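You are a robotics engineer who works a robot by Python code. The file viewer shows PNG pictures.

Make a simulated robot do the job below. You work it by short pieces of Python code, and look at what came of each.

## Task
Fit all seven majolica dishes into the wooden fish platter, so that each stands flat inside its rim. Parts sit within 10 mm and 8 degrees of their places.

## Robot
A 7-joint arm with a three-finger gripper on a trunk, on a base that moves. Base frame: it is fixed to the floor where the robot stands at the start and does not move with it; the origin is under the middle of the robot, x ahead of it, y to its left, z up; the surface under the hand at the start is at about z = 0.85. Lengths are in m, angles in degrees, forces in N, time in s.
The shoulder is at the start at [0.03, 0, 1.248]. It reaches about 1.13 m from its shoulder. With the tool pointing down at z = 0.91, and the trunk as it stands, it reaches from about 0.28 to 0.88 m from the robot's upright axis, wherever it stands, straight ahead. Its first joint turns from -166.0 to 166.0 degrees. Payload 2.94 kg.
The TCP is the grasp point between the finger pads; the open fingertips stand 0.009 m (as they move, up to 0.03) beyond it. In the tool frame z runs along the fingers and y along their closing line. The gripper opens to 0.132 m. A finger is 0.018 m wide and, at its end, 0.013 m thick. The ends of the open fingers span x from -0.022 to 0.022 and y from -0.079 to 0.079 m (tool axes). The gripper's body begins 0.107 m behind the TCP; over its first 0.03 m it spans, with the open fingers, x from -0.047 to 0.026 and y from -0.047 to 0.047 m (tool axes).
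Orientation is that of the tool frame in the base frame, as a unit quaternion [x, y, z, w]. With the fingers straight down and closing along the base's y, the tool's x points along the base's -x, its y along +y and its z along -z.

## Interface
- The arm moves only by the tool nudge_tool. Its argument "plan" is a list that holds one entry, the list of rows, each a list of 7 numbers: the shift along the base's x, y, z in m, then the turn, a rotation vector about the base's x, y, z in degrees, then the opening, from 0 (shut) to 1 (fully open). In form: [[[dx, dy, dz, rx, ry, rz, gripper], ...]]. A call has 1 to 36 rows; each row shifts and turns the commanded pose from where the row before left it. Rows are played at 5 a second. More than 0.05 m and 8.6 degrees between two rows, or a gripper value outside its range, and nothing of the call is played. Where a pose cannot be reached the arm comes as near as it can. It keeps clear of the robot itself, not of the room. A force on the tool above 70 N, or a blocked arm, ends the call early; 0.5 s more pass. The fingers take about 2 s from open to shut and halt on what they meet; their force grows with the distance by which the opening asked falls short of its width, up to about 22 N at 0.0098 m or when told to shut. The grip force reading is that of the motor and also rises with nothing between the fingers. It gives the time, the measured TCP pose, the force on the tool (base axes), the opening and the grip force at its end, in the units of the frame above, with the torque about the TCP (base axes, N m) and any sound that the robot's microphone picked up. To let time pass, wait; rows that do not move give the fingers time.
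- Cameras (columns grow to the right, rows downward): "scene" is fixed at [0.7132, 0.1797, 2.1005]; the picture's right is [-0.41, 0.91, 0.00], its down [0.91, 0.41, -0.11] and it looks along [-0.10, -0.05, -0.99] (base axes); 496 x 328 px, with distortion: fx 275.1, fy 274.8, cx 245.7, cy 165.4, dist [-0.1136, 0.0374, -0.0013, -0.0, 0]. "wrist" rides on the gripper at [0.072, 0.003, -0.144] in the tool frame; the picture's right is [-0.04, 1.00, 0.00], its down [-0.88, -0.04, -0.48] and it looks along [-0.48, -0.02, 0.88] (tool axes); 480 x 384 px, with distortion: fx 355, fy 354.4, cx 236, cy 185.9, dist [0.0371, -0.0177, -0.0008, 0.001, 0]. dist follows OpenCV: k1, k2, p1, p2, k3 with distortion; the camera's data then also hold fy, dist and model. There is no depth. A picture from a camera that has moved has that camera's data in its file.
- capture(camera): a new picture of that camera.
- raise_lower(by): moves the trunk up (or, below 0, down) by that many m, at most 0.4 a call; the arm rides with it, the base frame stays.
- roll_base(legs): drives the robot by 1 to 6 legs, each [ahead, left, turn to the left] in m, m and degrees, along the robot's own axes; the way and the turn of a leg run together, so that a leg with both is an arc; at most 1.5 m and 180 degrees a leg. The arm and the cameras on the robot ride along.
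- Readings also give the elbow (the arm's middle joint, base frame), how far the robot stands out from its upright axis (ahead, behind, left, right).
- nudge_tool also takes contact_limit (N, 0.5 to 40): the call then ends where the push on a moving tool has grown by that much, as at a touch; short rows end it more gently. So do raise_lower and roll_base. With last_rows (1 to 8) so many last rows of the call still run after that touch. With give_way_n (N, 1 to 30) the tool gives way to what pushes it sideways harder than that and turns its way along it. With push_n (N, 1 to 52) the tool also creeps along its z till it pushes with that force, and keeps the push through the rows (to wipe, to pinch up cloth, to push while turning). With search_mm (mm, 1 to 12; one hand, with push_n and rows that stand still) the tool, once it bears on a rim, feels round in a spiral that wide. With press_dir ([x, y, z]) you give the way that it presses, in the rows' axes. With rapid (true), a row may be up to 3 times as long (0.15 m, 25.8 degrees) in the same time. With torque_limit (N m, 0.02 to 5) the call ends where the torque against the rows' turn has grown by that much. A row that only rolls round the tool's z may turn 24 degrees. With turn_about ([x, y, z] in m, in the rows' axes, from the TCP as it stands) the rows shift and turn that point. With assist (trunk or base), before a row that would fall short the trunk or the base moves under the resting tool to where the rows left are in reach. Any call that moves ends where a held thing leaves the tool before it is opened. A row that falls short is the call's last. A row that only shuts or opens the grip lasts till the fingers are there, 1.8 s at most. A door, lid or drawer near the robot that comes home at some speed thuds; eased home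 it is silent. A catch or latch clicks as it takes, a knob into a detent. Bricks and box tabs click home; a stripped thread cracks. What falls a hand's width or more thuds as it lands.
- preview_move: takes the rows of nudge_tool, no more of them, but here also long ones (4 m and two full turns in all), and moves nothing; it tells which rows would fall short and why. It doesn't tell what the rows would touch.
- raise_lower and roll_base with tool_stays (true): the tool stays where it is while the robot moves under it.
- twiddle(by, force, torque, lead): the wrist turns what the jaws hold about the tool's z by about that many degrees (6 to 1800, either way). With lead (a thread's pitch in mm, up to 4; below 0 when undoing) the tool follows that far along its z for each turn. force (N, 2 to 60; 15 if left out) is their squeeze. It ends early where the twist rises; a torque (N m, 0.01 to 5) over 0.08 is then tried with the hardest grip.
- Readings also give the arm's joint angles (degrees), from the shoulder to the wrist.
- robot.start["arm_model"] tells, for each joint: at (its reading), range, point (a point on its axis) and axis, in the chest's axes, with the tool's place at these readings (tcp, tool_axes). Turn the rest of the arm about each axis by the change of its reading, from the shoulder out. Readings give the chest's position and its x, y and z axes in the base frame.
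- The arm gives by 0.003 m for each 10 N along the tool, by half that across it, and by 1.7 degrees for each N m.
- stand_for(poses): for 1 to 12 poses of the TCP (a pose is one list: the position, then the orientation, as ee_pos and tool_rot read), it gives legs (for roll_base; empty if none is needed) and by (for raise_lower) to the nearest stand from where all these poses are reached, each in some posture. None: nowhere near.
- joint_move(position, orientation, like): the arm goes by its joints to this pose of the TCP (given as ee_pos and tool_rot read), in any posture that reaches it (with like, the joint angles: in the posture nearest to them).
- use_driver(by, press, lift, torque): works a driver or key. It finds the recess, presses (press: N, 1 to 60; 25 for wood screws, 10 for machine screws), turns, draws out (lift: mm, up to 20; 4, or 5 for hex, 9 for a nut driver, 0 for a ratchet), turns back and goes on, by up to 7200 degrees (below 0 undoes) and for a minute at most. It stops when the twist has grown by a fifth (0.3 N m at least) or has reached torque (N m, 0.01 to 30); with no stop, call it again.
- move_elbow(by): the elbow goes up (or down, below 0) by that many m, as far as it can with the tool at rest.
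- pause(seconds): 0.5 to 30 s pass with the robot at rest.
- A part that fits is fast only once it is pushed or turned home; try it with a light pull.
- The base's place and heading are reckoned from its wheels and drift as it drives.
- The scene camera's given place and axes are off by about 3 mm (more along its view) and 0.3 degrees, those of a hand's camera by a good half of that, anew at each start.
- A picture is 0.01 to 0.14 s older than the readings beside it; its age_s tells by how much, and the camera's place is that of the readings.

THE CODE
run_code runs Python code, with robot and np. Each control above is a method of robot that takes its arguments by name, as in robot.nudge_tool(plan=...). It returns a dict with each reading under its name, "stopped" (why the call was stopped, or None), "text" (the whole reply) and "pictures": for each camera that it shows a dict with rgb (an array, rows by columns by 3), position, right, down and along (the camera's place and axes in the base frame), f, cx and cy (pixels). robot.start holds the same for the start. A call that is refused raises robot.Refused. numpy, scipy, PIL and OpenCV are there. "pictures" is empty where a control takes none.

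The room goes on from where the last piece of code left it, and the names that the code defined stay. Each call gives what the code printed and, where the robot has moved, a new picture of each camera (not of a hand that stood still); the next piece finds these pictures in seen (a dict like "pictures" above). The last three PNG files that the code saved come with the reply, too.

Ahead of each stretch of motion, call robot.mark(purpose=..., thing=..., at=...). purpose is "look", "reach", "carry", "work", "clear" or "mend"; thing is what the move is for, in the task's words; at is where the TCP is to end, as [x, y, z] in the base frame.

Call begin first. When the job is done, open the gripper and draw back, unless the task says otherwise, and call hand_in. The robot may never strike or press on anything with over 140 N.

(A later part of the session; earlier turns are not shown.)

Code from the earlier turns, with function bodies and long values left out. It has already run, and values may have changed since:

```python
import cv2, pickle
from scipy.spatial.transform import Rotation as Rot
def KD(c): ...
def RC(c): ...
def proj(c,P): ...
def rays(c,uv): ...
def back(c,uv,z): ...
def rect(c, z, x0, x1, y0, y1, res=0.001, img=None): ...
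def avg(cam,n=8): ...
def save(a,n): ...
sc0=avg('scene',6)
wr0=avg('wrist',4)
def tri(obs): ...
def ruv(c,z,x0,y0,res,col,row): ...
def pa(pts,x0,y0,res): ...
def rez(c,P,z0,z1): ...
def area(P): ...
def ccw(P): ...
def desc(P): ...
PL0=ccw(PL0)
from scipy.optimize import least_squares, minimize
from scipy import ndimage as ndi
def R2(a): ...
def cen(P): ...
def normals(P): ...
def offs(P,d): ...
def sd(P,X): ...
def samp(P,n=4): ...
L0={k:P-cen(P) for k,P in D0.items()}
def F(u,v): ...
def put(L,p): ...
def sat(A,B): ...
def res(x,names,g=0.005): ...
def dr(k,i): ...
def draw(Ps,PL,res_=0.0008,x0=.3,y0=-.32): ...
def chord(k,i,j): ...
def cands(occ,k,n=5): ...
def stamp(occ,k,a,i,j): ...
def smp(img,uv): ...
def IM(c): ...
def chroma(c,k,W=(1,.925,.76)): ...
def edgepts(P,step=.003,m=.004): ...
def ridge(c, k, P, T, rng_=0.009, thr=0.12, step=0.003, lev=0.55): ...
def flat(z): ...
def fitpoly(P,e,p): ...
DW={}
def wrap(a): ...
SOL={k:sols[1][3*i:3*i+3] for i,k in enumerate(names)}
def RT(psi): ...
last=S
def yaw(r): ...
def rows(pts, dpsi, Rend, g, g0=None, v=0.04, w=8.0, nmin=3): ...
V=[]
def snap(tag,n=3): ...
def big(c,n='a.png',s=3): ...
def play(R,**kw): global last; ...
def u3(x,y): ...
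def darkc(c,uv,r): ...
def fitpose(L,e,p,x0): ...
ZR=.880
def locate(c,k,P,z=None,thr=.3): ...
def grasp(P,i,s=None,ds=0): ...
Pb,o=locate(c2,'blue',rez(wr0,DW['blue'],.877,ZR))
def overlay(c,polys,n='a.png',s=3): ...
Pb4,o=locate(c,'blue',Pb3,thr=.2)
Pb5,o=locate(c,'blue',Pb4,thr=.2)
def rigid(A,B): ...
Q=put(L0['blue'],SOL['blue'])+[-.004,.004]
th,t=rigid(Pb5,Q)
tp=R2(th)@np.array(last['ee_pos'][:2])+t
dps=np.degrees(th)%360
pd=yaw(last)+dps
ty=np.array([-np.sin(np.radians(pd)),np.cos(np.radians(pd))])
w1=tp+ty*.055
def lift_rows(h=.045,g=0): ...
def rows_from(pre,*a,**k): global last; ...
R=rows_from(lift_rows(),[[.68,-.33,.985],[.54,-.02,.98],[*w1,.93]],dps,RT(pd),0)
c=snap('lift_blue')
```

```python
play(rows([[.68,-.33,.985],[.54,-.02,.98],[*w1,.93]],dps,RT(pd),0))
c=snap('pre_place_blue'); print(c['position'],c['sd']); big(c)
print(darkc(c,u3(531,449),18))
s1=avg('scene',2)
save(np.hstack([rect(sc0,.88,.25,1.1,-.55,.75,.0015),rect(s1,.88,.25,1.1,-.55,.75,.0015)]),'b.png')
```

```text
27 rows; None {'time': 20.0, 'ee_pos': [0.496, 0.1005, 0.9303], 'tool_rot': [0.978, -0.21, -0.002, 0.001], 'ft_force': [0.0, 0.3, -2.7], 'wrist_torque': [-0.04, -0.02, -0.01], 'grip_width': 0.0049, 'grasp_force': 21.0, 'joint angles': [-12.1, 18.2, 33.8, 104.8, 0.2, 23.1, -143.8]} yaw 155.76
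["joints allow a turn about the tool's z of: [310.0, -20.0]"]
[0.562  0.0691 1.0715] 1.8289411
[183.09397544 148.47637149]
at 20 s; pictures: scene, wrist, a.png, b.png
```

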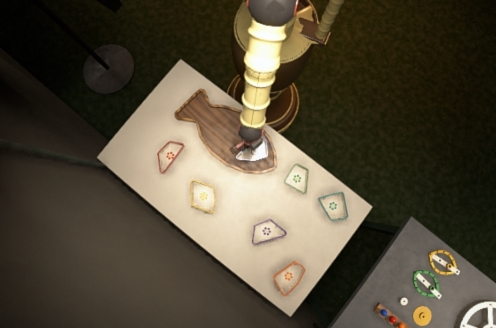

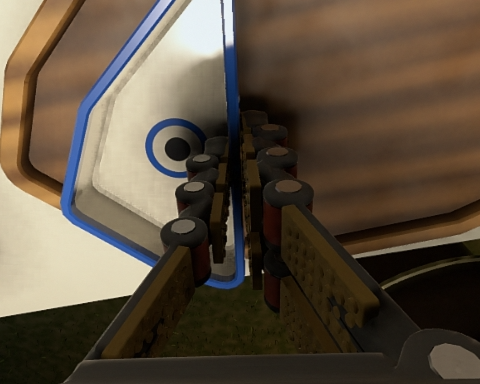

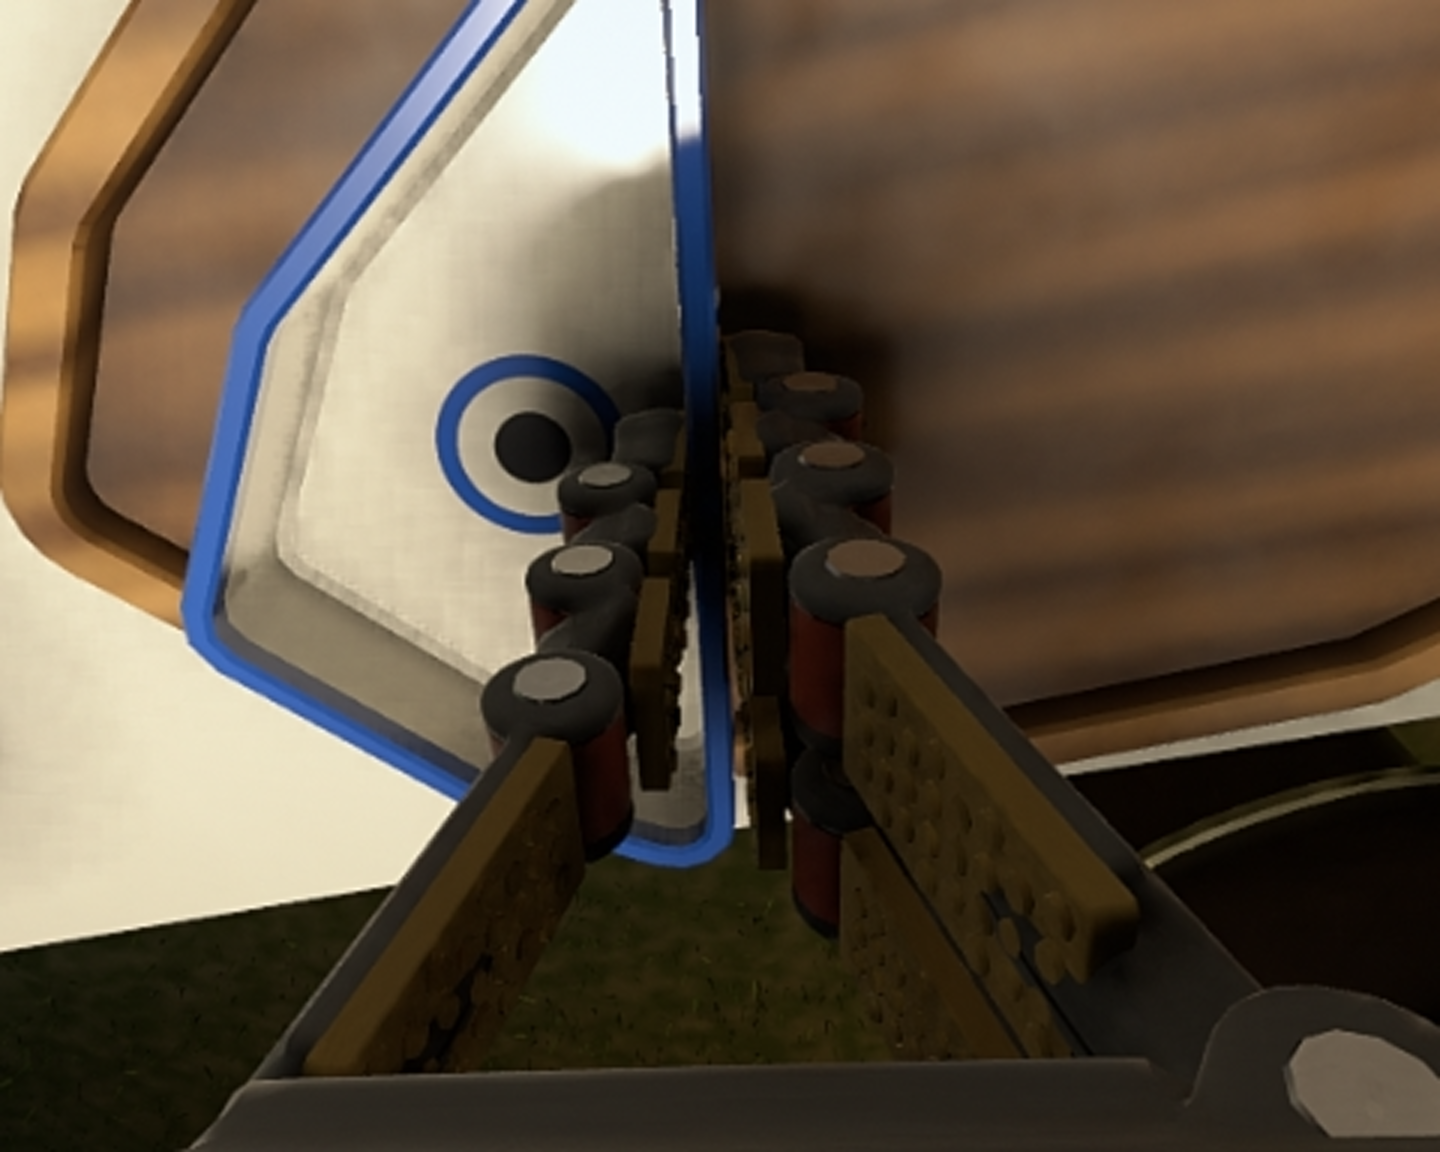

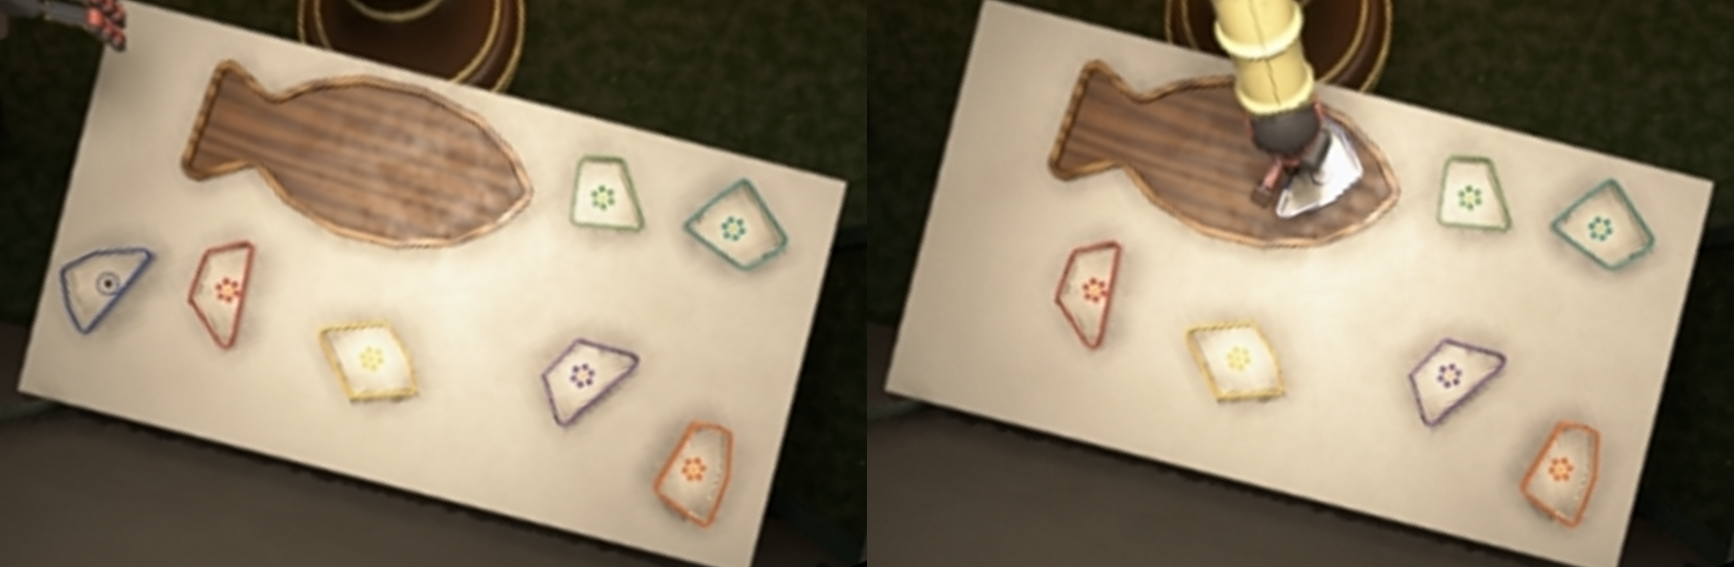

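```python
cpb=c
def lum(c): return np.log(IM(c)@np.array([.3,.59,.11])+6)
def trace(c,a,b,pol,rg=1.6,n=None,s=3,img=None):
    # sub-pixel edge points along picture segment a-b (given in s-times enlarged px); pol: sign of the change to the right of a->b
    a=(np.array(a)+.5)/s-.5; b=(np.array(b)+.5)/s-.5; L=np.linalg.norm(b-a); e=(b-a)/L; nn=np.array([-e[1],e[0]])
    p=a+e*np.arange(0,L,2.)[:,None]; t=np.linspace(-rg-.5,rg+.5,43); G=lum(c) if img is None else img
    q=p[:,None,None]+nn*t[None,:,None,None]+e*np.array([-1,0,1.])[None,None,:,None]
    A=ndi.map_coordinates(G,[q[...,1],q[...,0]],order=3,mode='nearest').mean(-1); D=np.gradient(A,axis=1)
    D=np.abs(D) if pol==0 else D*pol
    m=D.argmax(1); ok=(m>0)&(m<42); return (p+nn*t[m][:,None])[ok]
fl={5:trace(c,(252,8),(122,208),-1),6:trace(c,(114,235),(88,465),-1),7:trace(c,(112,508),(184,546),-1),9:trace(c,(1020,705),(1340,637),-1),10:trace(c,(1362,630),(1432,600),-1)}
ou={5:trace(c,(136,8),(24,188),1),6:trace(c,(15,215),(5,370),1),7:trace(c,(60,568),(175,624),1),9:trace(c,(1068,767),(1385,702),1),10:trace(c,(1402,696),(1434,680),1)}
im=cv2.resize(c['rgb'],None,fx=3,fy=3,interpolation=cv2.INTER_CUBIC)
for d in (fl,ou):
    for uv in d.values():
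        for q in uv: cv2.circle(im,tuple(int(v) for v in ((q+.5)*3-.5)*16),16,(0,255,0),-1,cv2.LINE_AA,4)
save(im,'a.png')
def line(p):
    m=p.mean(0); e=np.linalg.svd(p-m)[2][0]; e=e*np.sign(e@(p[-1]-p[0])); return m,e
def isect(l1,l2):
    t=np.linalg.solve(np.c_[l1[1],-l2[1]],l2[0]-l1[0]); return l1[0]+t[0]*l1[1]
for zf in (.850,.854,.858):
    Ls={i:line(back(c,uv,zf)[:,:2]) for i,uv in fl.items()}
    print(zf,[round(float(np.degrees(np.arctan2(l[1][1],l[1][0]))),1) for l in Ls.values()],[isect(Ls[a],Ls[a+1]).round(4) for a in (5,6,9)],
      [float(np.round(1000*np.mean((back(c,ou[i],zf+.008)[:,:2]-Ls[i][0])@np.array([Ls[i][1][1],-Ls[i][1][0]])),1)) for i in ou])
print(PL0[[6,7,10]])
print(desc(Pb5))
save(np.hstack([rect(c,.862,.33,.65,-.05,.3,.0004),rect(sc0,.862,.33,.65,-.05,.3,.0004)]),'b.png')
```

```text
0.85 [110.2, 132.2, -153.2, -102.3, -84.5] [array([0.5758, 0.1945]), array([0.5327, 0.242 ]), array([ 0.3628, -0.007 ])] [13.8, 14.2, 14.7, 15.1, 15.6]
0.854 [110.2, 132.2, -153.2, -102.3, -84.5] [array([0.5755, 0.1922]), array([0.5332, 0.2389]), array([ 0.3664, -0.0056])] [13.5, 13.9, 14.4, 14.7, 15.1]
0.858 [110.2, 132.2, -153.2, -102.3, -84.5] [array([0.5753, 0.19  ]), array([0.5337, 0.2357]), array([ 0.37  , -0.0042])] [13.2, 13.6, 14.0, 14.3, 14.7]
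[[0.57722963 0.19609288]
 [0.53499031 0.23833219]
 [0.3881584  0.07943191]]
('len', array([ 44.9, 169. ,  89.1,  59.2,  59.2]), 'dir', array([ 32.3, 143.4, -82.7, -60.6,  14.7]), 'ang at vertex', array([162.3,  69. ,  46.1, 157.8, 104.7]), 'area', 8852)
at 20 s; pictures: a.png, b.png
```

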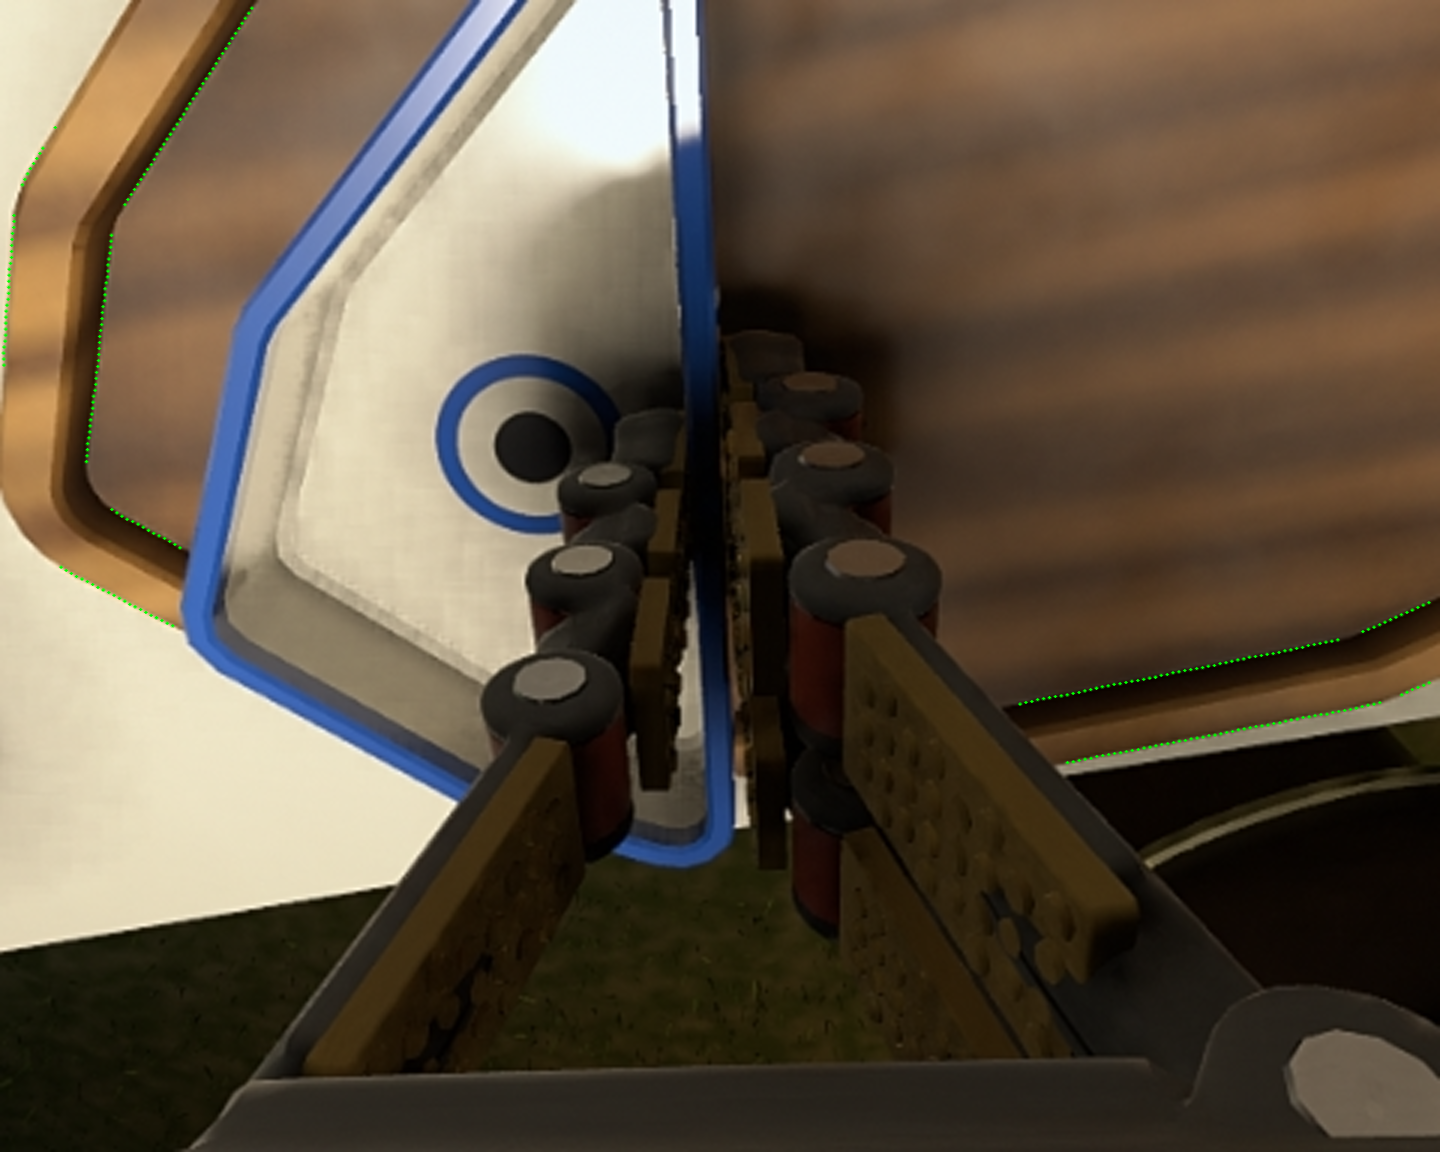

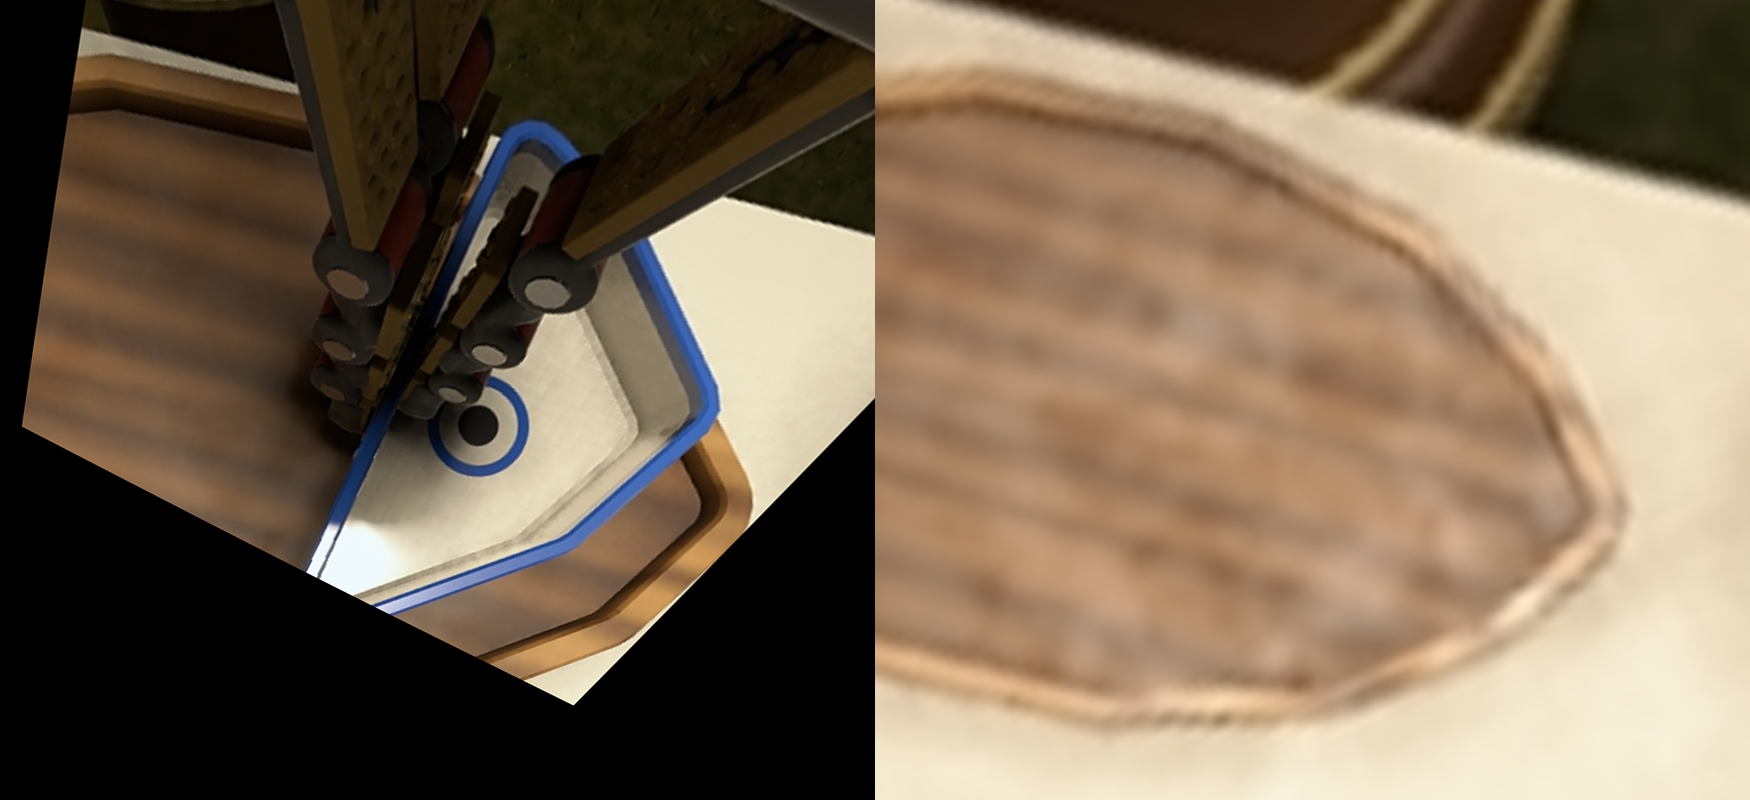

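```python
def tocam(c,P3): return (P3-c['position'])@RC(c).T
def fromcam(c,Pc): return Pc@RC(c)+c['position']
def view(t): return [v for v in V if v['tag']==t][-1]
Hb=tocam(view('at_blue'),flat(ZR)(Pb4))+[.0003,0,0]
Pn=fromcam(c,Hb); print(Pn.round(4))
zf=.8555
Ls={i:line(back(c,uv,zf)[:,:2]) for i,uv in fl.items()}
def f(x):
    Q=put(Pn[:,:2]-cen(Pn[:,:2]),x); r=[]
    for pe,de in ((5,2),(6,3),(7,4)):
        m,e=Ls[pe]; r+=list(((Q[[de,(de+1)%5]]-m)@np.array([e[1],-e[0]])+.0037)*1000)
    return np.array(r)
s=least_squares(f,np.r_[cen(Pn[:,:2]),0]); print(s.fun.round(2),np.degrees(s.x[2]))
Q=put(Pn[:,:2]-cen(Pn[:,:2]),s.x); th,t=rigid(Pn[:,:2],Q); tp=R2(th)@np.array(last['ee_pos'][:2])+t; print(tp)
pd=yaw(last)+np.degrees(th); w2=tp-.012*np.array([np.cos(np.radians(76)),np.sin(np.radians(76))])
play(rows([[*w2,.912]],np.degrees(th),RT(pd),0,v=.015))
play([[0,0,-.003,0,0,0,0]]*3+[[0,0,-.0015,0,0,0,0]]*8,contact_limit=2)
c=snap('touch_blue'); print(c['position'],c['sd']); big(c)
```

```text
[[0.4592 0.1639 0.9212]
 [0.4274 0.1321 0.9215]
 [0.5817 0.0633 0.9194]
 [0.5515 0.1471 0.92  ]
 [0.5119 0.1911 0.9207]]
[-0.21  0.03  0.08  0.1   0.32 -0.39] 0.17207820480250216
[0.5168185  0.14282519]
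4 rows; None {'time': 21.2, 'ee_pos': [0.5136, 0.1326, 0.9129], 'tool_rot': [0.979, -0.206, 0.002, -0.001], 'ft_force': [-0.7, -0.1, -1.8], 'wrist_torque': [-0.05, 0.0, 0.0], 'grip_width': 0.0049, 'grasp_force': 21.3, 'joint angles': [-15.2, 22.2, 33.6, 100.8, 0.0, 23.0, -141.1]} yaw 156.23
["joints allow a turn about the tool's z of: [310.0, -30.0]"]
11 rows; stopped in row 8: the force on the tool changed by as much as was asked; the commanded pose now lies on the row's line, as far along as the tool got {'time': 23.4, 'ee_pos': [0.5136, 0.1325, 0.8997], 'tool_rot': [0.979, -0.206, 0.0, -0.002], 'ft_force': [0.1, -0.1, -1.5], 'wrist_torque': [0.0, -0.01, 0.03], 'grip_width': 0.0049, 'grasp_force': 21.0, 'joint angles': [-15.1, 23.5, 34.3, 100.0, 0.3, 21.7, -141.4]} yaw 156.23
["joints allow a turn about the tool's z of: [310.0, -30.0]", "stopped in row 8: the force on the tool changed by as much as was asked; the commanded pose now lies on the row's line, as far along as the tool got"]
[0.5788 0.099  1.0415] 1.9105837
at 23 s; pictures: scene, wrist, a.png
```

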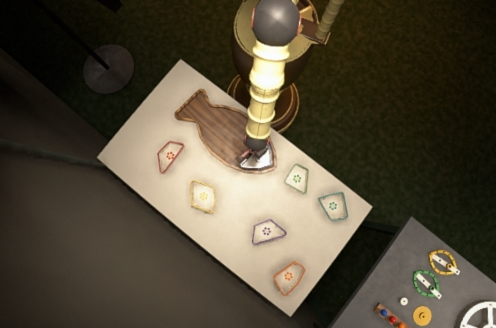

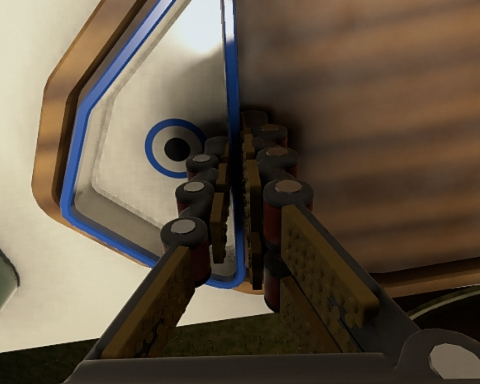

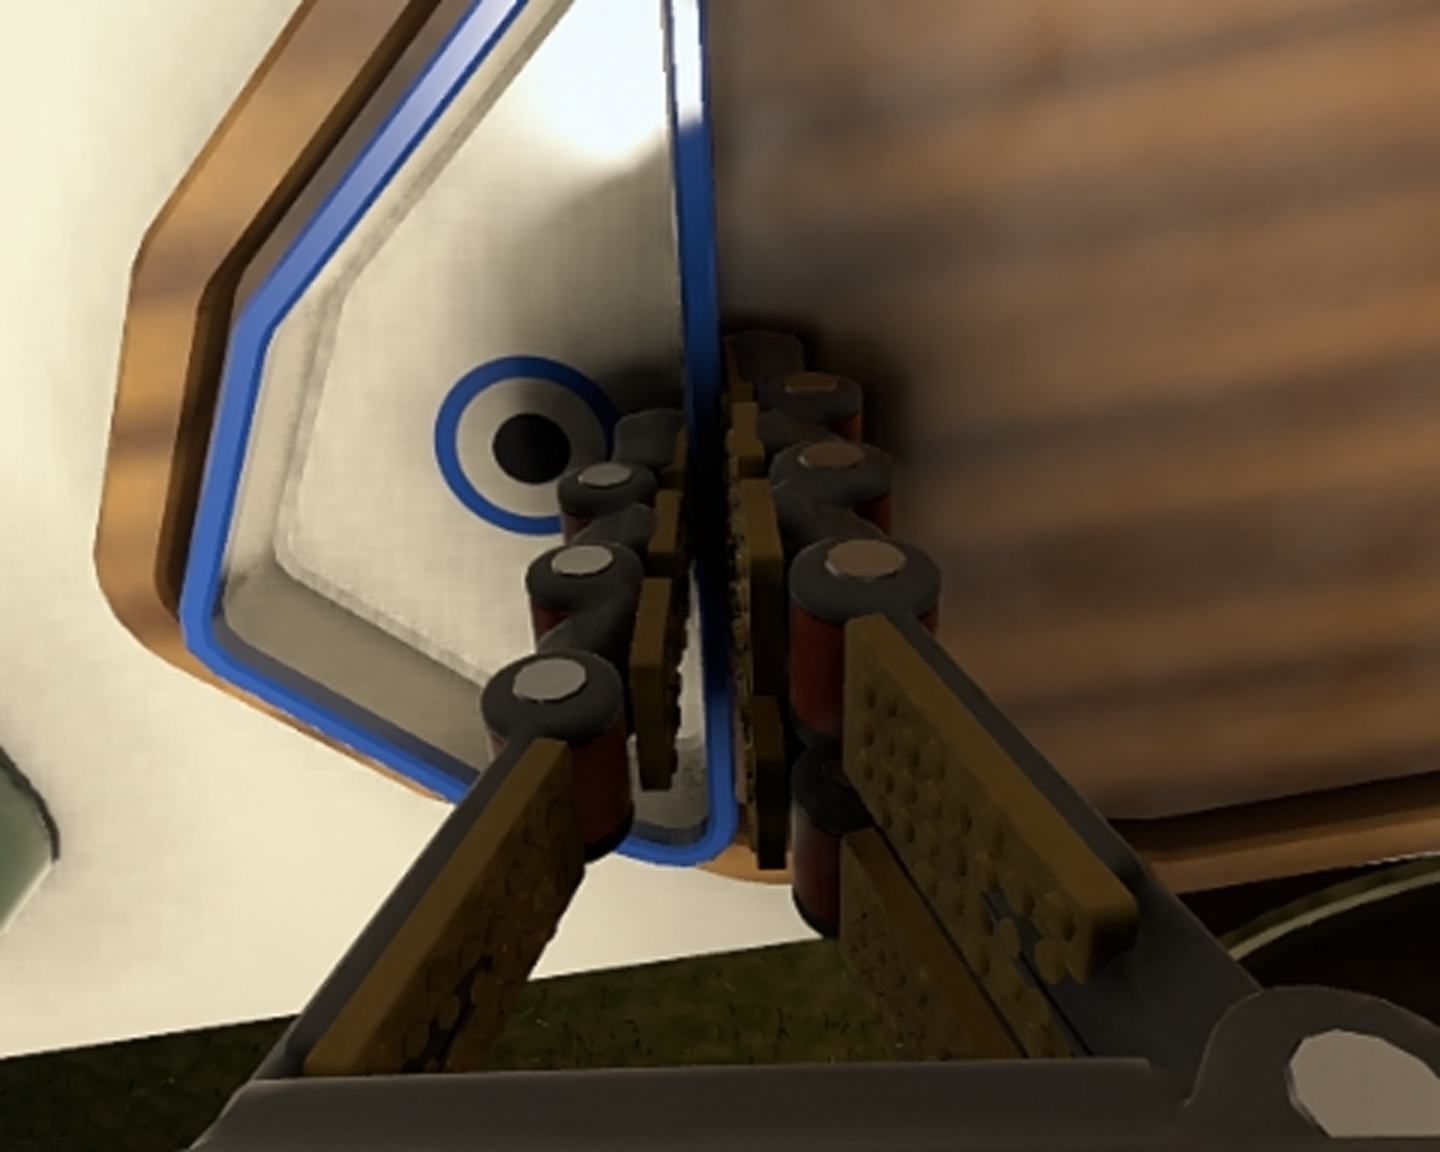

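```python
for v in V:
    Rt=Rot.from_quat(v['q']).as_matrix(); print(v['tag'],((v['position']-v['ee'])@Rt*1000).round(1),Rot.from_matrix((RC(v)@Rt).T@(RC(V[0])@Rot.from_quat(V[0]['q']).as_matrix())).as_rotvec(degrees=True).round(2),'cam up',RC(v)[:,2].round(4), 'tool z',Rt[:,2].round(4))
fl2={5:trace(c,(436,8),(252,256),-1),9:trace(c,(1150,815),(1432,772),-1)}
ou2={5:trace(c,(294,8),(148,228),1,rg=2),6:trace(c,(132,280),(95,540),1),7:trace(c,(165,660),(425,795),1),9:trace(c,(1385,857),(1432,850),1)}
for zf in (.852,.856,.86):
  for cc,F_,O_ in ((cpb,fl,ou),(c,fl2,ou2)):
    Ls={i:line(back(cc,uv,zf+.011)[:,:2]) for i,uv in O_.items()}; Lf={i:line(back(cc,uv,zf)[:,:2]) for i,uv in F_.items()}
    print(zf,[round(float(np.degrees(np.arctan2(l[1][1],l[1][0]))),1) for l in Ls.values()],[isect(Ls[a],Ls[a+1]).round(4) for a in (5,6)],isect(Lf[5],Lf[9]).round(4))
print(fromcam(c,Hb).round(4))
```

```text
start [  72.2    2.7 -142.3] [0. 0. 0.] cam up [-4.000e-04  4.746e-01 -8.802e-01] tool z [-0.002  0.002 -1.   ]
pre_blue [  72.8    3.8 -142.9] [ 0.04 -0.05 -0.02] cam up [-0.0029  0.4772 -0.8788] tool z [ 0.  0. -1.]
pre_blue2 [  72.8    3.8 -142.9] [ 0.04 -0.05 -0.02] cam up [-0.0029  0.4772 -0.8788] tool z [ 0.  0. -1.]
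at_blue_curl [  73.2    1.7 -140.4] [0.2  0.38 0.22] cam up [ 0.0017  0.4736 -0.8807] tool z [ 0.0077  0.0036 -1.    ]
pre_blue3 [  71.7    3.1 -142.5] [-0.3   0.08 -0.02] cam up [-2.000e-04  4.781e-01 -8.783e-01] tool z [ 5.0e-04 -4.4e-03 -1.0e+00]
at_blue [  73.3    4.3 -144.4] [-0.14  0.07 -0.11] cam up [ 0.0016  0.4691 -0.8831] tool z [-0.0045  0.0057 -1.    ]
grip_blue [  71.8    4.8 -145. ] [-0.11 -0.01 -0.14] cam up [-0.003   0.4755 -0.8797] tool z [-0.0025 -0.0013 -1.    ]
lift_blue [  72.    3. -143.] [-0.14 -0.02 -0.13] cam up [-6.000e-04  4.751e-01 -8.800e-01] tool z [-1.9e-03  6.0e-04 -1.0e+00]
pre_place_blue [  72.6    1.9 -141.4] [-0.22 -0.04 -0.05] cam up [ 0.0045  0.4798 -0.8773] tool z [-0.0043 -0.0011 -1.    ]
touch_blue [  73.1    3.8 -141.9] [-0.16  0.19 -0.01] cam up [-0.0035  0.4744 -0.8803] tool z [ 8.0e-04  3.9e-03 -1.0e+00]
0.852 [110.8, 131.9, -153.4, -102.4, -83.9] [array([0.5866, 0.1998]), array([0.5365, 0.2556])] [0.4704 0.4799]
0.852 [110.1, 132.2, -152.8, -102.6] [array([0.5861, 0.201 ]), array([0.5347, 0.2576])] [0.4685 0.4844]
0.856 [110.8, 131.9, -153.4, -102.4, -83.9] [array([0.5862, 0.1973]), array([0.537, 0.252])] [0.472  0.4724]
0.856 [110.1, 132.2, -152.8, -102.6] [array([0.5859, 0.1987]), array([0.5357, 0.2541])] [0.4708 0.4763]
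0.86 [110.8, 131.9, -153.4, -102.4, -83.9] [array([0.5857, 0.1948]), array([0.5375, 0.2484])] [0.4737 0.4649]
0.86 [110.1, 132.2, -152.8, -102.6] [array([0.5857, 0.1964]), array([0.5367, 0.2505])] [0.4732 0.4681]
[[0.4767 0.1937 0.8907]
 [0.4451 0.1617 0.8906]
 [0.6    0.094  0.8896]
 [0.5691 0.1776 0.8903]
 [0.5291 0.2212 0.8907]]
at 23 s; pictures: none, as the robot has not moved
```

```python
from scipy.sparse import lil_matrix
# nominal hand-eye
Rct=Rot.from_matrix([RC(v)@Rot.from_quat(v['q']).as_matrix() for v in V if v['tag']!='at_blue_curl']).mean().as_matrix(); pct=np.array([.0723,.0032,-.1437])
PAR={};PRI={}
def addp(n,val,sig): PAR[n]=np.array(val,float).ravel().copy(); PRI[n]=(PAR[n].copy(),np.broadcast_to(np.array(sig,float),PAR[n].shape).copy())
dg=np.pi/180
addp('he',np.zeros(6),[.002]*3+[.2*dg]*3)
addp('PL',PL0+[-.004,.002],.004)
# ztop of dish on table, platter lift, dish height, rim width, band depth, platter rim outer height, platter rim width
addp('g',[.881,.010,.034,.004,.002,.011,.012],[.003,.002,.002,.0005,.001,.003,.003])
addp('base0',np.zeros(3),1e-5)
BASE='base0'
def regview(v):
    if 'id' in v: return
    v['id']='v%d'%len([k for k in PAR if k[0]=='v']); Rt=Rot.from_quat(v['q']).as_matrix(); v['base']=BASE
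    v['p0']=.5*(v['position']+v['ee']+Rt@pct); v['R0']=Rot.from_matrix([RC(v),Rct@Rt.T]).mean().as_matrix()
    addp(v['id'],np.zeros(6),[.0008]*3+[.15*dg]*3); v['objs']=[]; v['obs']={}
def campose(v,P=PAR):
    d=P[v['id']]; h=P['he']; b=P[v['base']]
    R=cv2.Rodrigues(h[3:]+d[3:])[0]@v['R0']; p=v['p0']+d[:3]+h[:3]@v['R0']
    Rb=np.eye(3); Rb[:2,:2]=R2(b[2]); o=np.array([.1,.4,0])
    return Rb@(p-o)+o+np.r_[b[:2],0],R@Rb.T
def CAM(v):
    p,R=campose(v); c=dict(v); c['position']=p; c['right'],c['down'],c['along']=R; return c
def frame(v,ob,P=PAR):
    # object frame: origin on the rim-top plane (dish) or floor (platter): returns R (cols), t, polygon
    g=P['g']; R=np.eye(3)
    if ob[:2]=='PL':
        x=P[ob] if ob!='PL' else np.zeros(3); R[:2,:2]=R2(x[2]); o=np.array([.48,0])
        return R,np.r_[x[:2]+o-R[:2,:2]@o,g[0]+g[1]-g[2]],P['PL'].reshape(-1,2)
    kind,k=ob.split('_')[:2]; x=P[ob]; L=P['S_'+k].reshape(-1,2)
    if kind=='H':
        p,Rc=campose(v,P); Rt=Rc.T@Rct@np.diag([-1.,1,-1]); R[:2,:2]=R2(x[2])
        return Rt@cv2.Rodrigues(np.r_[x[4:6],0])[0]@R,p+Rt@np.array([x[0],x[1],x[3]]),L
    R[:2,:2]=R2(x[2]); return R,np.r_[x[:2],g[0]+(g[1] if kind=='P' else 0)],L
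def deps(v,ob): return [v['id'],'he',v['base'],'g',ob]+(['S_'+ob.split('_')[1]] if ob[:2]!='PL' else ['PL'] if ob!='PL' else [])
def etype(t,g): return {'ot':(g[3]/2,0),'it':(-g[3]/2,0),'ob':(g[3]/2,-g[4]),'ib':(-g[3]/2,-g[4]),'foot':(g[3]/2,-g[2]),'fl':(0,0),'ou':(g[6],g[5])}[t]
def obres(v,ob,P=PAR):
    O=v['obs'][ob]; p,Rc=campose(v,P); R,t,L=frame(v,ob,P); N=normals(L); g=P['g']
    c=(p-t)@R; M=Rc@R; e=O['e']; oz=np.array([etype(q,g) for q in O['t']])
    A=np.c_[L[e]+N[e]*oz[:,:1],oz[:,1]]-c; n=np.cross(A,np.c_[-N[e,1],N[e,0],np.zeros(len(e))])@M.T
    return (n*O['r']).sum(1)/np.hypot(n[:,0],n[:,1])*355/O['s']
EXTRA=[]
def solve(free=None,it=6,verbose=True):
    blocks=[(deps(v,ob),(lambda P,v=v,ob=ob:obres(v,ob,P)),True) for v in V if 'id' in v for ob in v['obs']]+[(d,f,False) for d,f in EXTRA]
    ns=[n for n in PAR if free is None or n in free]; ix={};k=0
    for n in ns: ix[n]=np.arange(k,k+len(PAR[n])); k+=len(PAR[n])
    sg=np.concatenate([PRI[n][1] for n in ns]); blocks=[b for b in blocks if any(d in ix for d in b[0])]
    for _ in range(it):
        H=np.eye(k); b=-np.concatenate([(PAR[n]-PRI[n][0])/PRI[n][1] for n in ns]); allr=[]
        for ds,f,rob in blocks:
            r=f(PAR); J=[];I=[]
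            for d in ds:
                if d not in ix: continue
                for j in range(len(PAR[d])):
                    o=PAR[d][j]; PAR[d][j]+=1e-6; J.append((f(PAR)-r)/1e-6); PAR[d][j]=o; I.append(ix[d][j])
            J=np.array(J).T*sg[I]; w=1/np.sqrt(1+(r/1.5)**2) if rob else np.ones(len(r))
            H[np.ix_(I,I)]+=J.T@(J*w[:,None]); b[I]-=J.T@(r*w); allr.append(r)
        dx=np.linalg.solve(H,b)*sg
        for n in ns: PAR[n]+=dx[ix[n]]
    global COV; C=np.sqrt(np.diag(np.linalg.inv(H)))*sg; COV={n:C[ix[n]] for n in ns}
    if verbose: r=np.concatenate(allr); print('fit n',len(r),'rms',r.std().round(2),'med',np.median(abs(r)).round(2),'g',(PAR['g']*1000).round(1),'he',(PAR['he'][:3]*1000).round(1),(PAR['he'][3:]/dg).round(2))
def gmask(gw):
    s=(gw-.0049)/.0264; m=np.zeros((1152,1440),np.uint8)
    Lp=[(692,403,70),(608,408,76),(608,456,80),(552,472,86),(552,542,90),(520,562,102),(520,642,105),(476,688,122),(480,765,122),(296,1066,45),(296,1100,45),(480,1100,60),(590,872,110),(640,838,110),(704,800,100)]
    Rp=[(718,322,78),(810,326,80),(810,364,84),(868,382,91),(868,436,95),(901,456,106),(901,530,110),(948,560,130),(944,635,130),(1146,858,60),(1270,985,40),(1270,1100,40),(860,1100,90),(835,945,135),(786,885,135),(726,872,135)]
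    cv2.fillPoly(m,[np.array([(x-d*s,y) for x,y,d in Lp],np.int32)],1); cv2.fillPoly(m,[np.array([(x+d*s,y) for x,y,d in Rp],np.int32)],1)
    cv2.fillPoly(m,[np.array([(170,1152),(230,1072),(1180,1052),(1240,980),(1440,980),(1440,1152)],np.int32)],1)
    return cv2.dilate(m,np.ones((7,7),np.uint8))[1::3,1::3]>0
def visible(v,P3,ob):
    c=CAM(v); uv=proj(c,P3); ok=(uv[:,0]>3)&(uv[:,0]<476)&(uv[:,1]>3)&(uv[:,1]<380)&((P3-c['position'])@c['along']>.02)
    i=np.clip(np.round(uv).astype(int),0,[479,383]); ok&=~gmask(v.get('gw',.132))[i[:,1],i[:,0]]
    if v.get('gw',.132)>.1: ok&=~((uv[:,0]>368)&(uv[:,1]>112))
    for o2 in v['objs']:
        if o2==ob or o2[:2]=='PL': continue
        R,t,L=frame(v,o2); q=(P3-t)@R; cc=(c['position']-t)@R
        for z in np.linspace(-PAR['g'][2],0,6):
            s=(z-q[:,2])/(cc[2]-q[:,2]); ok&=~((q[:,2]<z-.003)&(sd(L,(q+(cc-q)*s[:,None])[:,:2])<.0038))
    return ok
def detect(v,ob,rg=2.,skip=(),maxd=.45):
    c=CAM(v); R,t,L=frame(v,ob); g=PAR['g']; N=normals(L); cc=(c['position']-t)@R; isP=ob[:2]=='PL'
    if 'sq' not in v: v['sq']=[ndi.spline_filter(np.sqrt(IM(v)[...,i]+4)) for i in range(3)]
    ei,p,_=edgepts(L,.0012,.006 if isP else .003); E=[];T_=[];U=[];Sg=[];dots=[]
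    if not isP: ch=chroma(v,ob.split('_')[1])/(IM(v).mean(-1)+12)*100
    for i in range(len(L)):
        side=(cc[:2]-L[i])@N[i]
        for ty in ((['fl','ou'] if side<-.02 else []) if isP else (['ot','ib'] if side<-.002 else ['it','ob'] if side>.002 else ['it','ot'])):
            if (i,ty) in skip or i in skip: continue
            o,z=etype(ty,g); q=p[ei==i]
            if isP and i in (0,13): q=q[:-8]
            if isP and i in (1,12): q=q[8:] if i==1 else q[:-8]
            if isP and i==13: q=q[8:]
            W=lambda q,o,z:np.c_[q+N[i]*o,np.full(len(q),z)]@R.T+t
            if len(q)<6: continue
            ok=visible(v,W(q,o,z),ob)&(np.linalg.norm(W(q,o,z)-c['position'],axis=1)<maxd)
            if not isP:
                um=proj(c,W(q,0,-.001)); ok&=ndi.map_coordinates(ch,[um[:,1],um[:,0]],order=1)>.3
            q=q[ok]
            if len(q)<8: continue
            uv=proj(c,W(q,o,z)); tg=proj(c,W(q+np.array([-N[i,1],N[i,0]])*.001,o,z))-uv; tg/=np.linalg.norm(tg,axis=1)[:,None]
            nn=np.c_[-tg[:,1],tg[:,0]]; nn*=np.sign(((proj(c,W(q,o+.001,z))-uv)*nn).sum(1))[:,None]
            ts=np.arange(-rg,rg+.01,.1); Q=uv[:,None,None]+nn[:,None,None]*ts[None,:,None,None]+tg[:,None,None]*np.array([-1,0,1.])[None,None,:,None]
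            A=np.stack([ndi.map_coordinates(s_,[Q[...,1],Q[...,0]],order=3,prefilter=False,mode='mirror').mean(-1) for s_ in v['sq']],-1); D=np.gradient(A,axis=1)*10
            D=(D@[.3,.59,.11])*(1 if ty=='ou' else -1) if isP else np.linalg.norm(D,axis=-1)/1.73
            m=D.argmax(1); ok=(m>0)&(m<len(ts)-1)&(D.max(1)>.45); d=ts[m]; s=(q-L[i])@np.array([-N[i,1],N[i,0]])
            if ok.sum()<8: continue
            best=None; id_=np.where(ok)[0]; rr=np.random.default_rng(0)
            for _ in range(60):
                a,b=rr.choice(id_,2,replace=False); inl=ok&(abs(d-(d[a]+(d[b]-d[a])*(s-s[a])/(s[b]-s[a])))<.35)
                if best is None or inl.sum()>best.sum(): best=inl
            if best.sum()<max(8,.4*len(q)): continue
            pf=np.polyfit(s[best],d[best],1); id_=np.where(best)[0]
            for j in (id_[int(len(id_)*.15)],id_[int(len(id_)*.85)]):
                E.append(i);T_.append(ty);U.append(uv[j]+nn[j]*np.polyval(pf,s[j]));Sg.append(np.hypot(.22,.8/np.sqrt(len(id_)))*(1.6 if ty in('ib','ob') else 1))
            dots.append((uv+nn*d[:,None])[best])
    if E: v['obs'][ob]=dict(e=np.array(E),t=T_,uv=np.array(U),r=rays(v,np.array(U))@RC(v).T,s=np.array(Sg),dots=np.concatenate(dots))
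    else: v['obs'].pop(ob,None)
def manual(v,ob,items,add=False):
    E=[];T_=[];U=[];dots=[];Sg=[]
    if add and ob in v['obs']: O=v['obs'][ob]; E=list(O['e']);T_=list(O['t']);U=list(O['uv']);dots=[O['dots']];Sg=list(O['s'])
    for i,ty,uv in items:
        if len(uv)<6: continue
        n=max(2,len(uv)//3); dots.append(uv)
        for u in (uv[:n].mean(0),uv[-n:].mean(0)): E.append(i);T_.append(ty);U.append(u);Sg.append(.3)
    v['obs'][ob]=dict(e=np.array(E),t=T_,uv=np.array(U),r=rays(v,np.array(U))@RC(v).T,s=np.array(Sg),dots=np.concatenate(dots))
def show(v,n='a.png',s=3,ret=False,gam=.8):
    c=CAM(v); im=cv2.resize(((v['rgb']/255.)**gam*255).astype(np.uint8),None,fx=s,fy=s,interpolation=cv2.INTER_CUBIC); g=PAR['g']
    for ob in v['objs']:
        R,t,L=frame(v,ob)
        for ty in (['fl','ou'] if ob[:2]=='PL' else ['ot']):
            o,z=etype(ty,g); P3=np.c_[offs(L,o),np.full(len(L),z)]@R.T+t
            for a,b in zip(P3,np.roll(P3,-1,0)):
                Q=a+(b-a)*np.linspace(0,1,12)[:,None]
                if ((Q-c['position'])@c['along']).min()<.03: continue
                cv2.polylines(im,[np.round(np.clip((proj(c,Q)+.5)*s-.5,-1e4,1e4)*16).astype(np.int32)],False,(255,0,255) if ob[:2]=='PL' else (0,255,255),1,cv2.LINE_AA,4)
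        if ob in v['obs']:
            for q in v['obs'][ob]['dots']: cv2.circle(im,tuple(int(a) for a in ((q+.5)*s-.5)*16),20,(0,255,0),-1,cv2.LINE_AA,4)
    if ret: return im
    save(im,n)
def setpose(ob,Pw):
    L=PAR['S_'+ob.split('_')[1]].reshape(-1,2); th,t=rigid(L,Pw); addp(ob,np.r_[t,th],[.02,.02,.2])
def world(ob,v=None):
    R,t,L=frame(v,ob); return (np.c_[L,np.zeros(len(L))]@R.T+t)
def relpose(v,ob,P=PAR):
    p,Rc=campose(v,P); Rt=Rc.T@Rct@np.diag([-1.,1,-1]); R,t,_=frame(v,ob,P); M=Rt.T@R; q=(t-p)@Rt
    return np.array([q[0],q[1],np.arctan2(M[1,0]-M[0,1],M[0,0]+M[1,1]),q[2],-M[1,2],M[0,2]])
def inhand(k,v,tob,sig=(.0004,.0004,.3*dg,.0005,.4*dg,.3*dg)):
    n='H_'+k; addp(n,relpose(v,tob),[.02,.02,.2,.02,.1,.1])
    def f(P): d=P[n]-relpose(v,tob,P); d[2]=(d[2]+np.pi)%(2*np.pi)-np.pi; return d/np.array(sig)
    EXTRA.append(([n]+deps(v,tob)[:-1],f)); return n
addp('S_blue',Pb-cen(Pb),.003); Pr=rez(wr0,DW['red'],.877,ZR); addp('S_red',Pr-cen(Pr),.003)
setpose('T_blue_0',Pb); setpose('T_blue_1',Pb4); setpose('T_blue_2',Pb4); setpose('T_red_0',Pr)
for tag,objs in [('start',['T_blue_0','T_red_0','PL']),('pre_blue2',['T_blue_0','T_red_0']),('pre_blue3',['T_blue_1','T_red_0']),('at_blue',['T_blue_1']),('grip_blue',['T_blue_2']),('lift_blue',['H_blue']),('pre_place_blue',['H_blue','PL']),('touch_blue',['H_blue','PL'])]:
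    v=view(tag); regview(v); v['objs']=objs
def coarse(v,ob,free,thr=.2,rgs=(.012,.008)):
    # chroma ridge start
    k=ob.split('_')[1]
    for rg in rgs:
        R,t,L=frame(v,ob); T=lambda p:np.c_[p,np.full(len(p),-.001)]@R.T+t
        o=ridge(CAM(v),k,L,T,rng_=rg,thr=thr,step=.004); ok=visible(v,T(o['p']),ob)&(o['w']<.009) if len(o['e']) else np.zeros(0,bool)
        if ok.sum()<4: return
        uv=proj(CAM(v),np.c_[o['p']+o['n']*PAR['g'][3]/2,np.zeros(len(ok))]@R.T+t)[ok]
        v['obs'][ob]=dict(e=o['e'][ok],t=['ot']*ok.sum(),uv=uv,r=rays(v,uv)@RC(v).T,s=np.full(ok.sum(),1.),dots=uv)
        solve(free,it=8,verbose=False)
for tag in ['start','pre_blue2','pre_blue3','at_blue','grip_blue']:
    v=view(tag); coarse(v,v['objs'][0],[v['id']])
    detect(v,v['objs'][0],rg=1.5 if tag=='start' else 2.5,maxd=.8)
detect(wr0,'T_red_0',rg=1.5,maxd=.8)
inhand('blue',view('grip_blue'),'T_blue_2')
manual(cpb,'PL',[(i+(1 if i>8 else 0),'fl',u) for i,u in fl.items()]+[(i+(1 if i>8 else 0),'ou',u) for i,u in ou.items()])
manual(view('touch_blue'),'PL',[(i+(1 if i>8 else 0),'fl',u) for i,u in fl2.items()]+[(i+(1 if i>8 else 0),'ou',u) for i,u in ou2.items()])
solve()
for v in V:
    for ob in v.get('objs',[]): detect(v,ob,rg=1.5 if v['tag']=='start' and ob!='PL' else 2.5,maxd=.8)
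solve()
show(view('touch_blue'),'a.png'); show(wr0,'b.png')
save(np.vstack([np.hstack([show(view(t),s=2,ret=True) for t in ts]) for ts in (['pre_blue2','pre_blue3'],['at_blue','pre_place_blue'])]),'c.png')
print(COV['g']*1000)
```

```text
fit n 142 rms 1.08 med 0.28 g [8.821e+02 9.400e+00 3.460e+01 4.700e+00 6.000e-01 9.800e+00 1.290e+01] he [-0.7 -0.   0.5] [0.07 0.13 0.08]
fit n 196 rms 1.53 med 0.31 g [882.2   9.   35.    4.8   0.    9.6  13. ] he [-0.3 -0.3  0.4] [0.07 0.13 0.09]
[1.76826583 1.66376064 1.66376628 0.05144338 0.15005535 0.25993813
 0.16861886]
at 23 s; pictures: a.png, b.png, c.png
```

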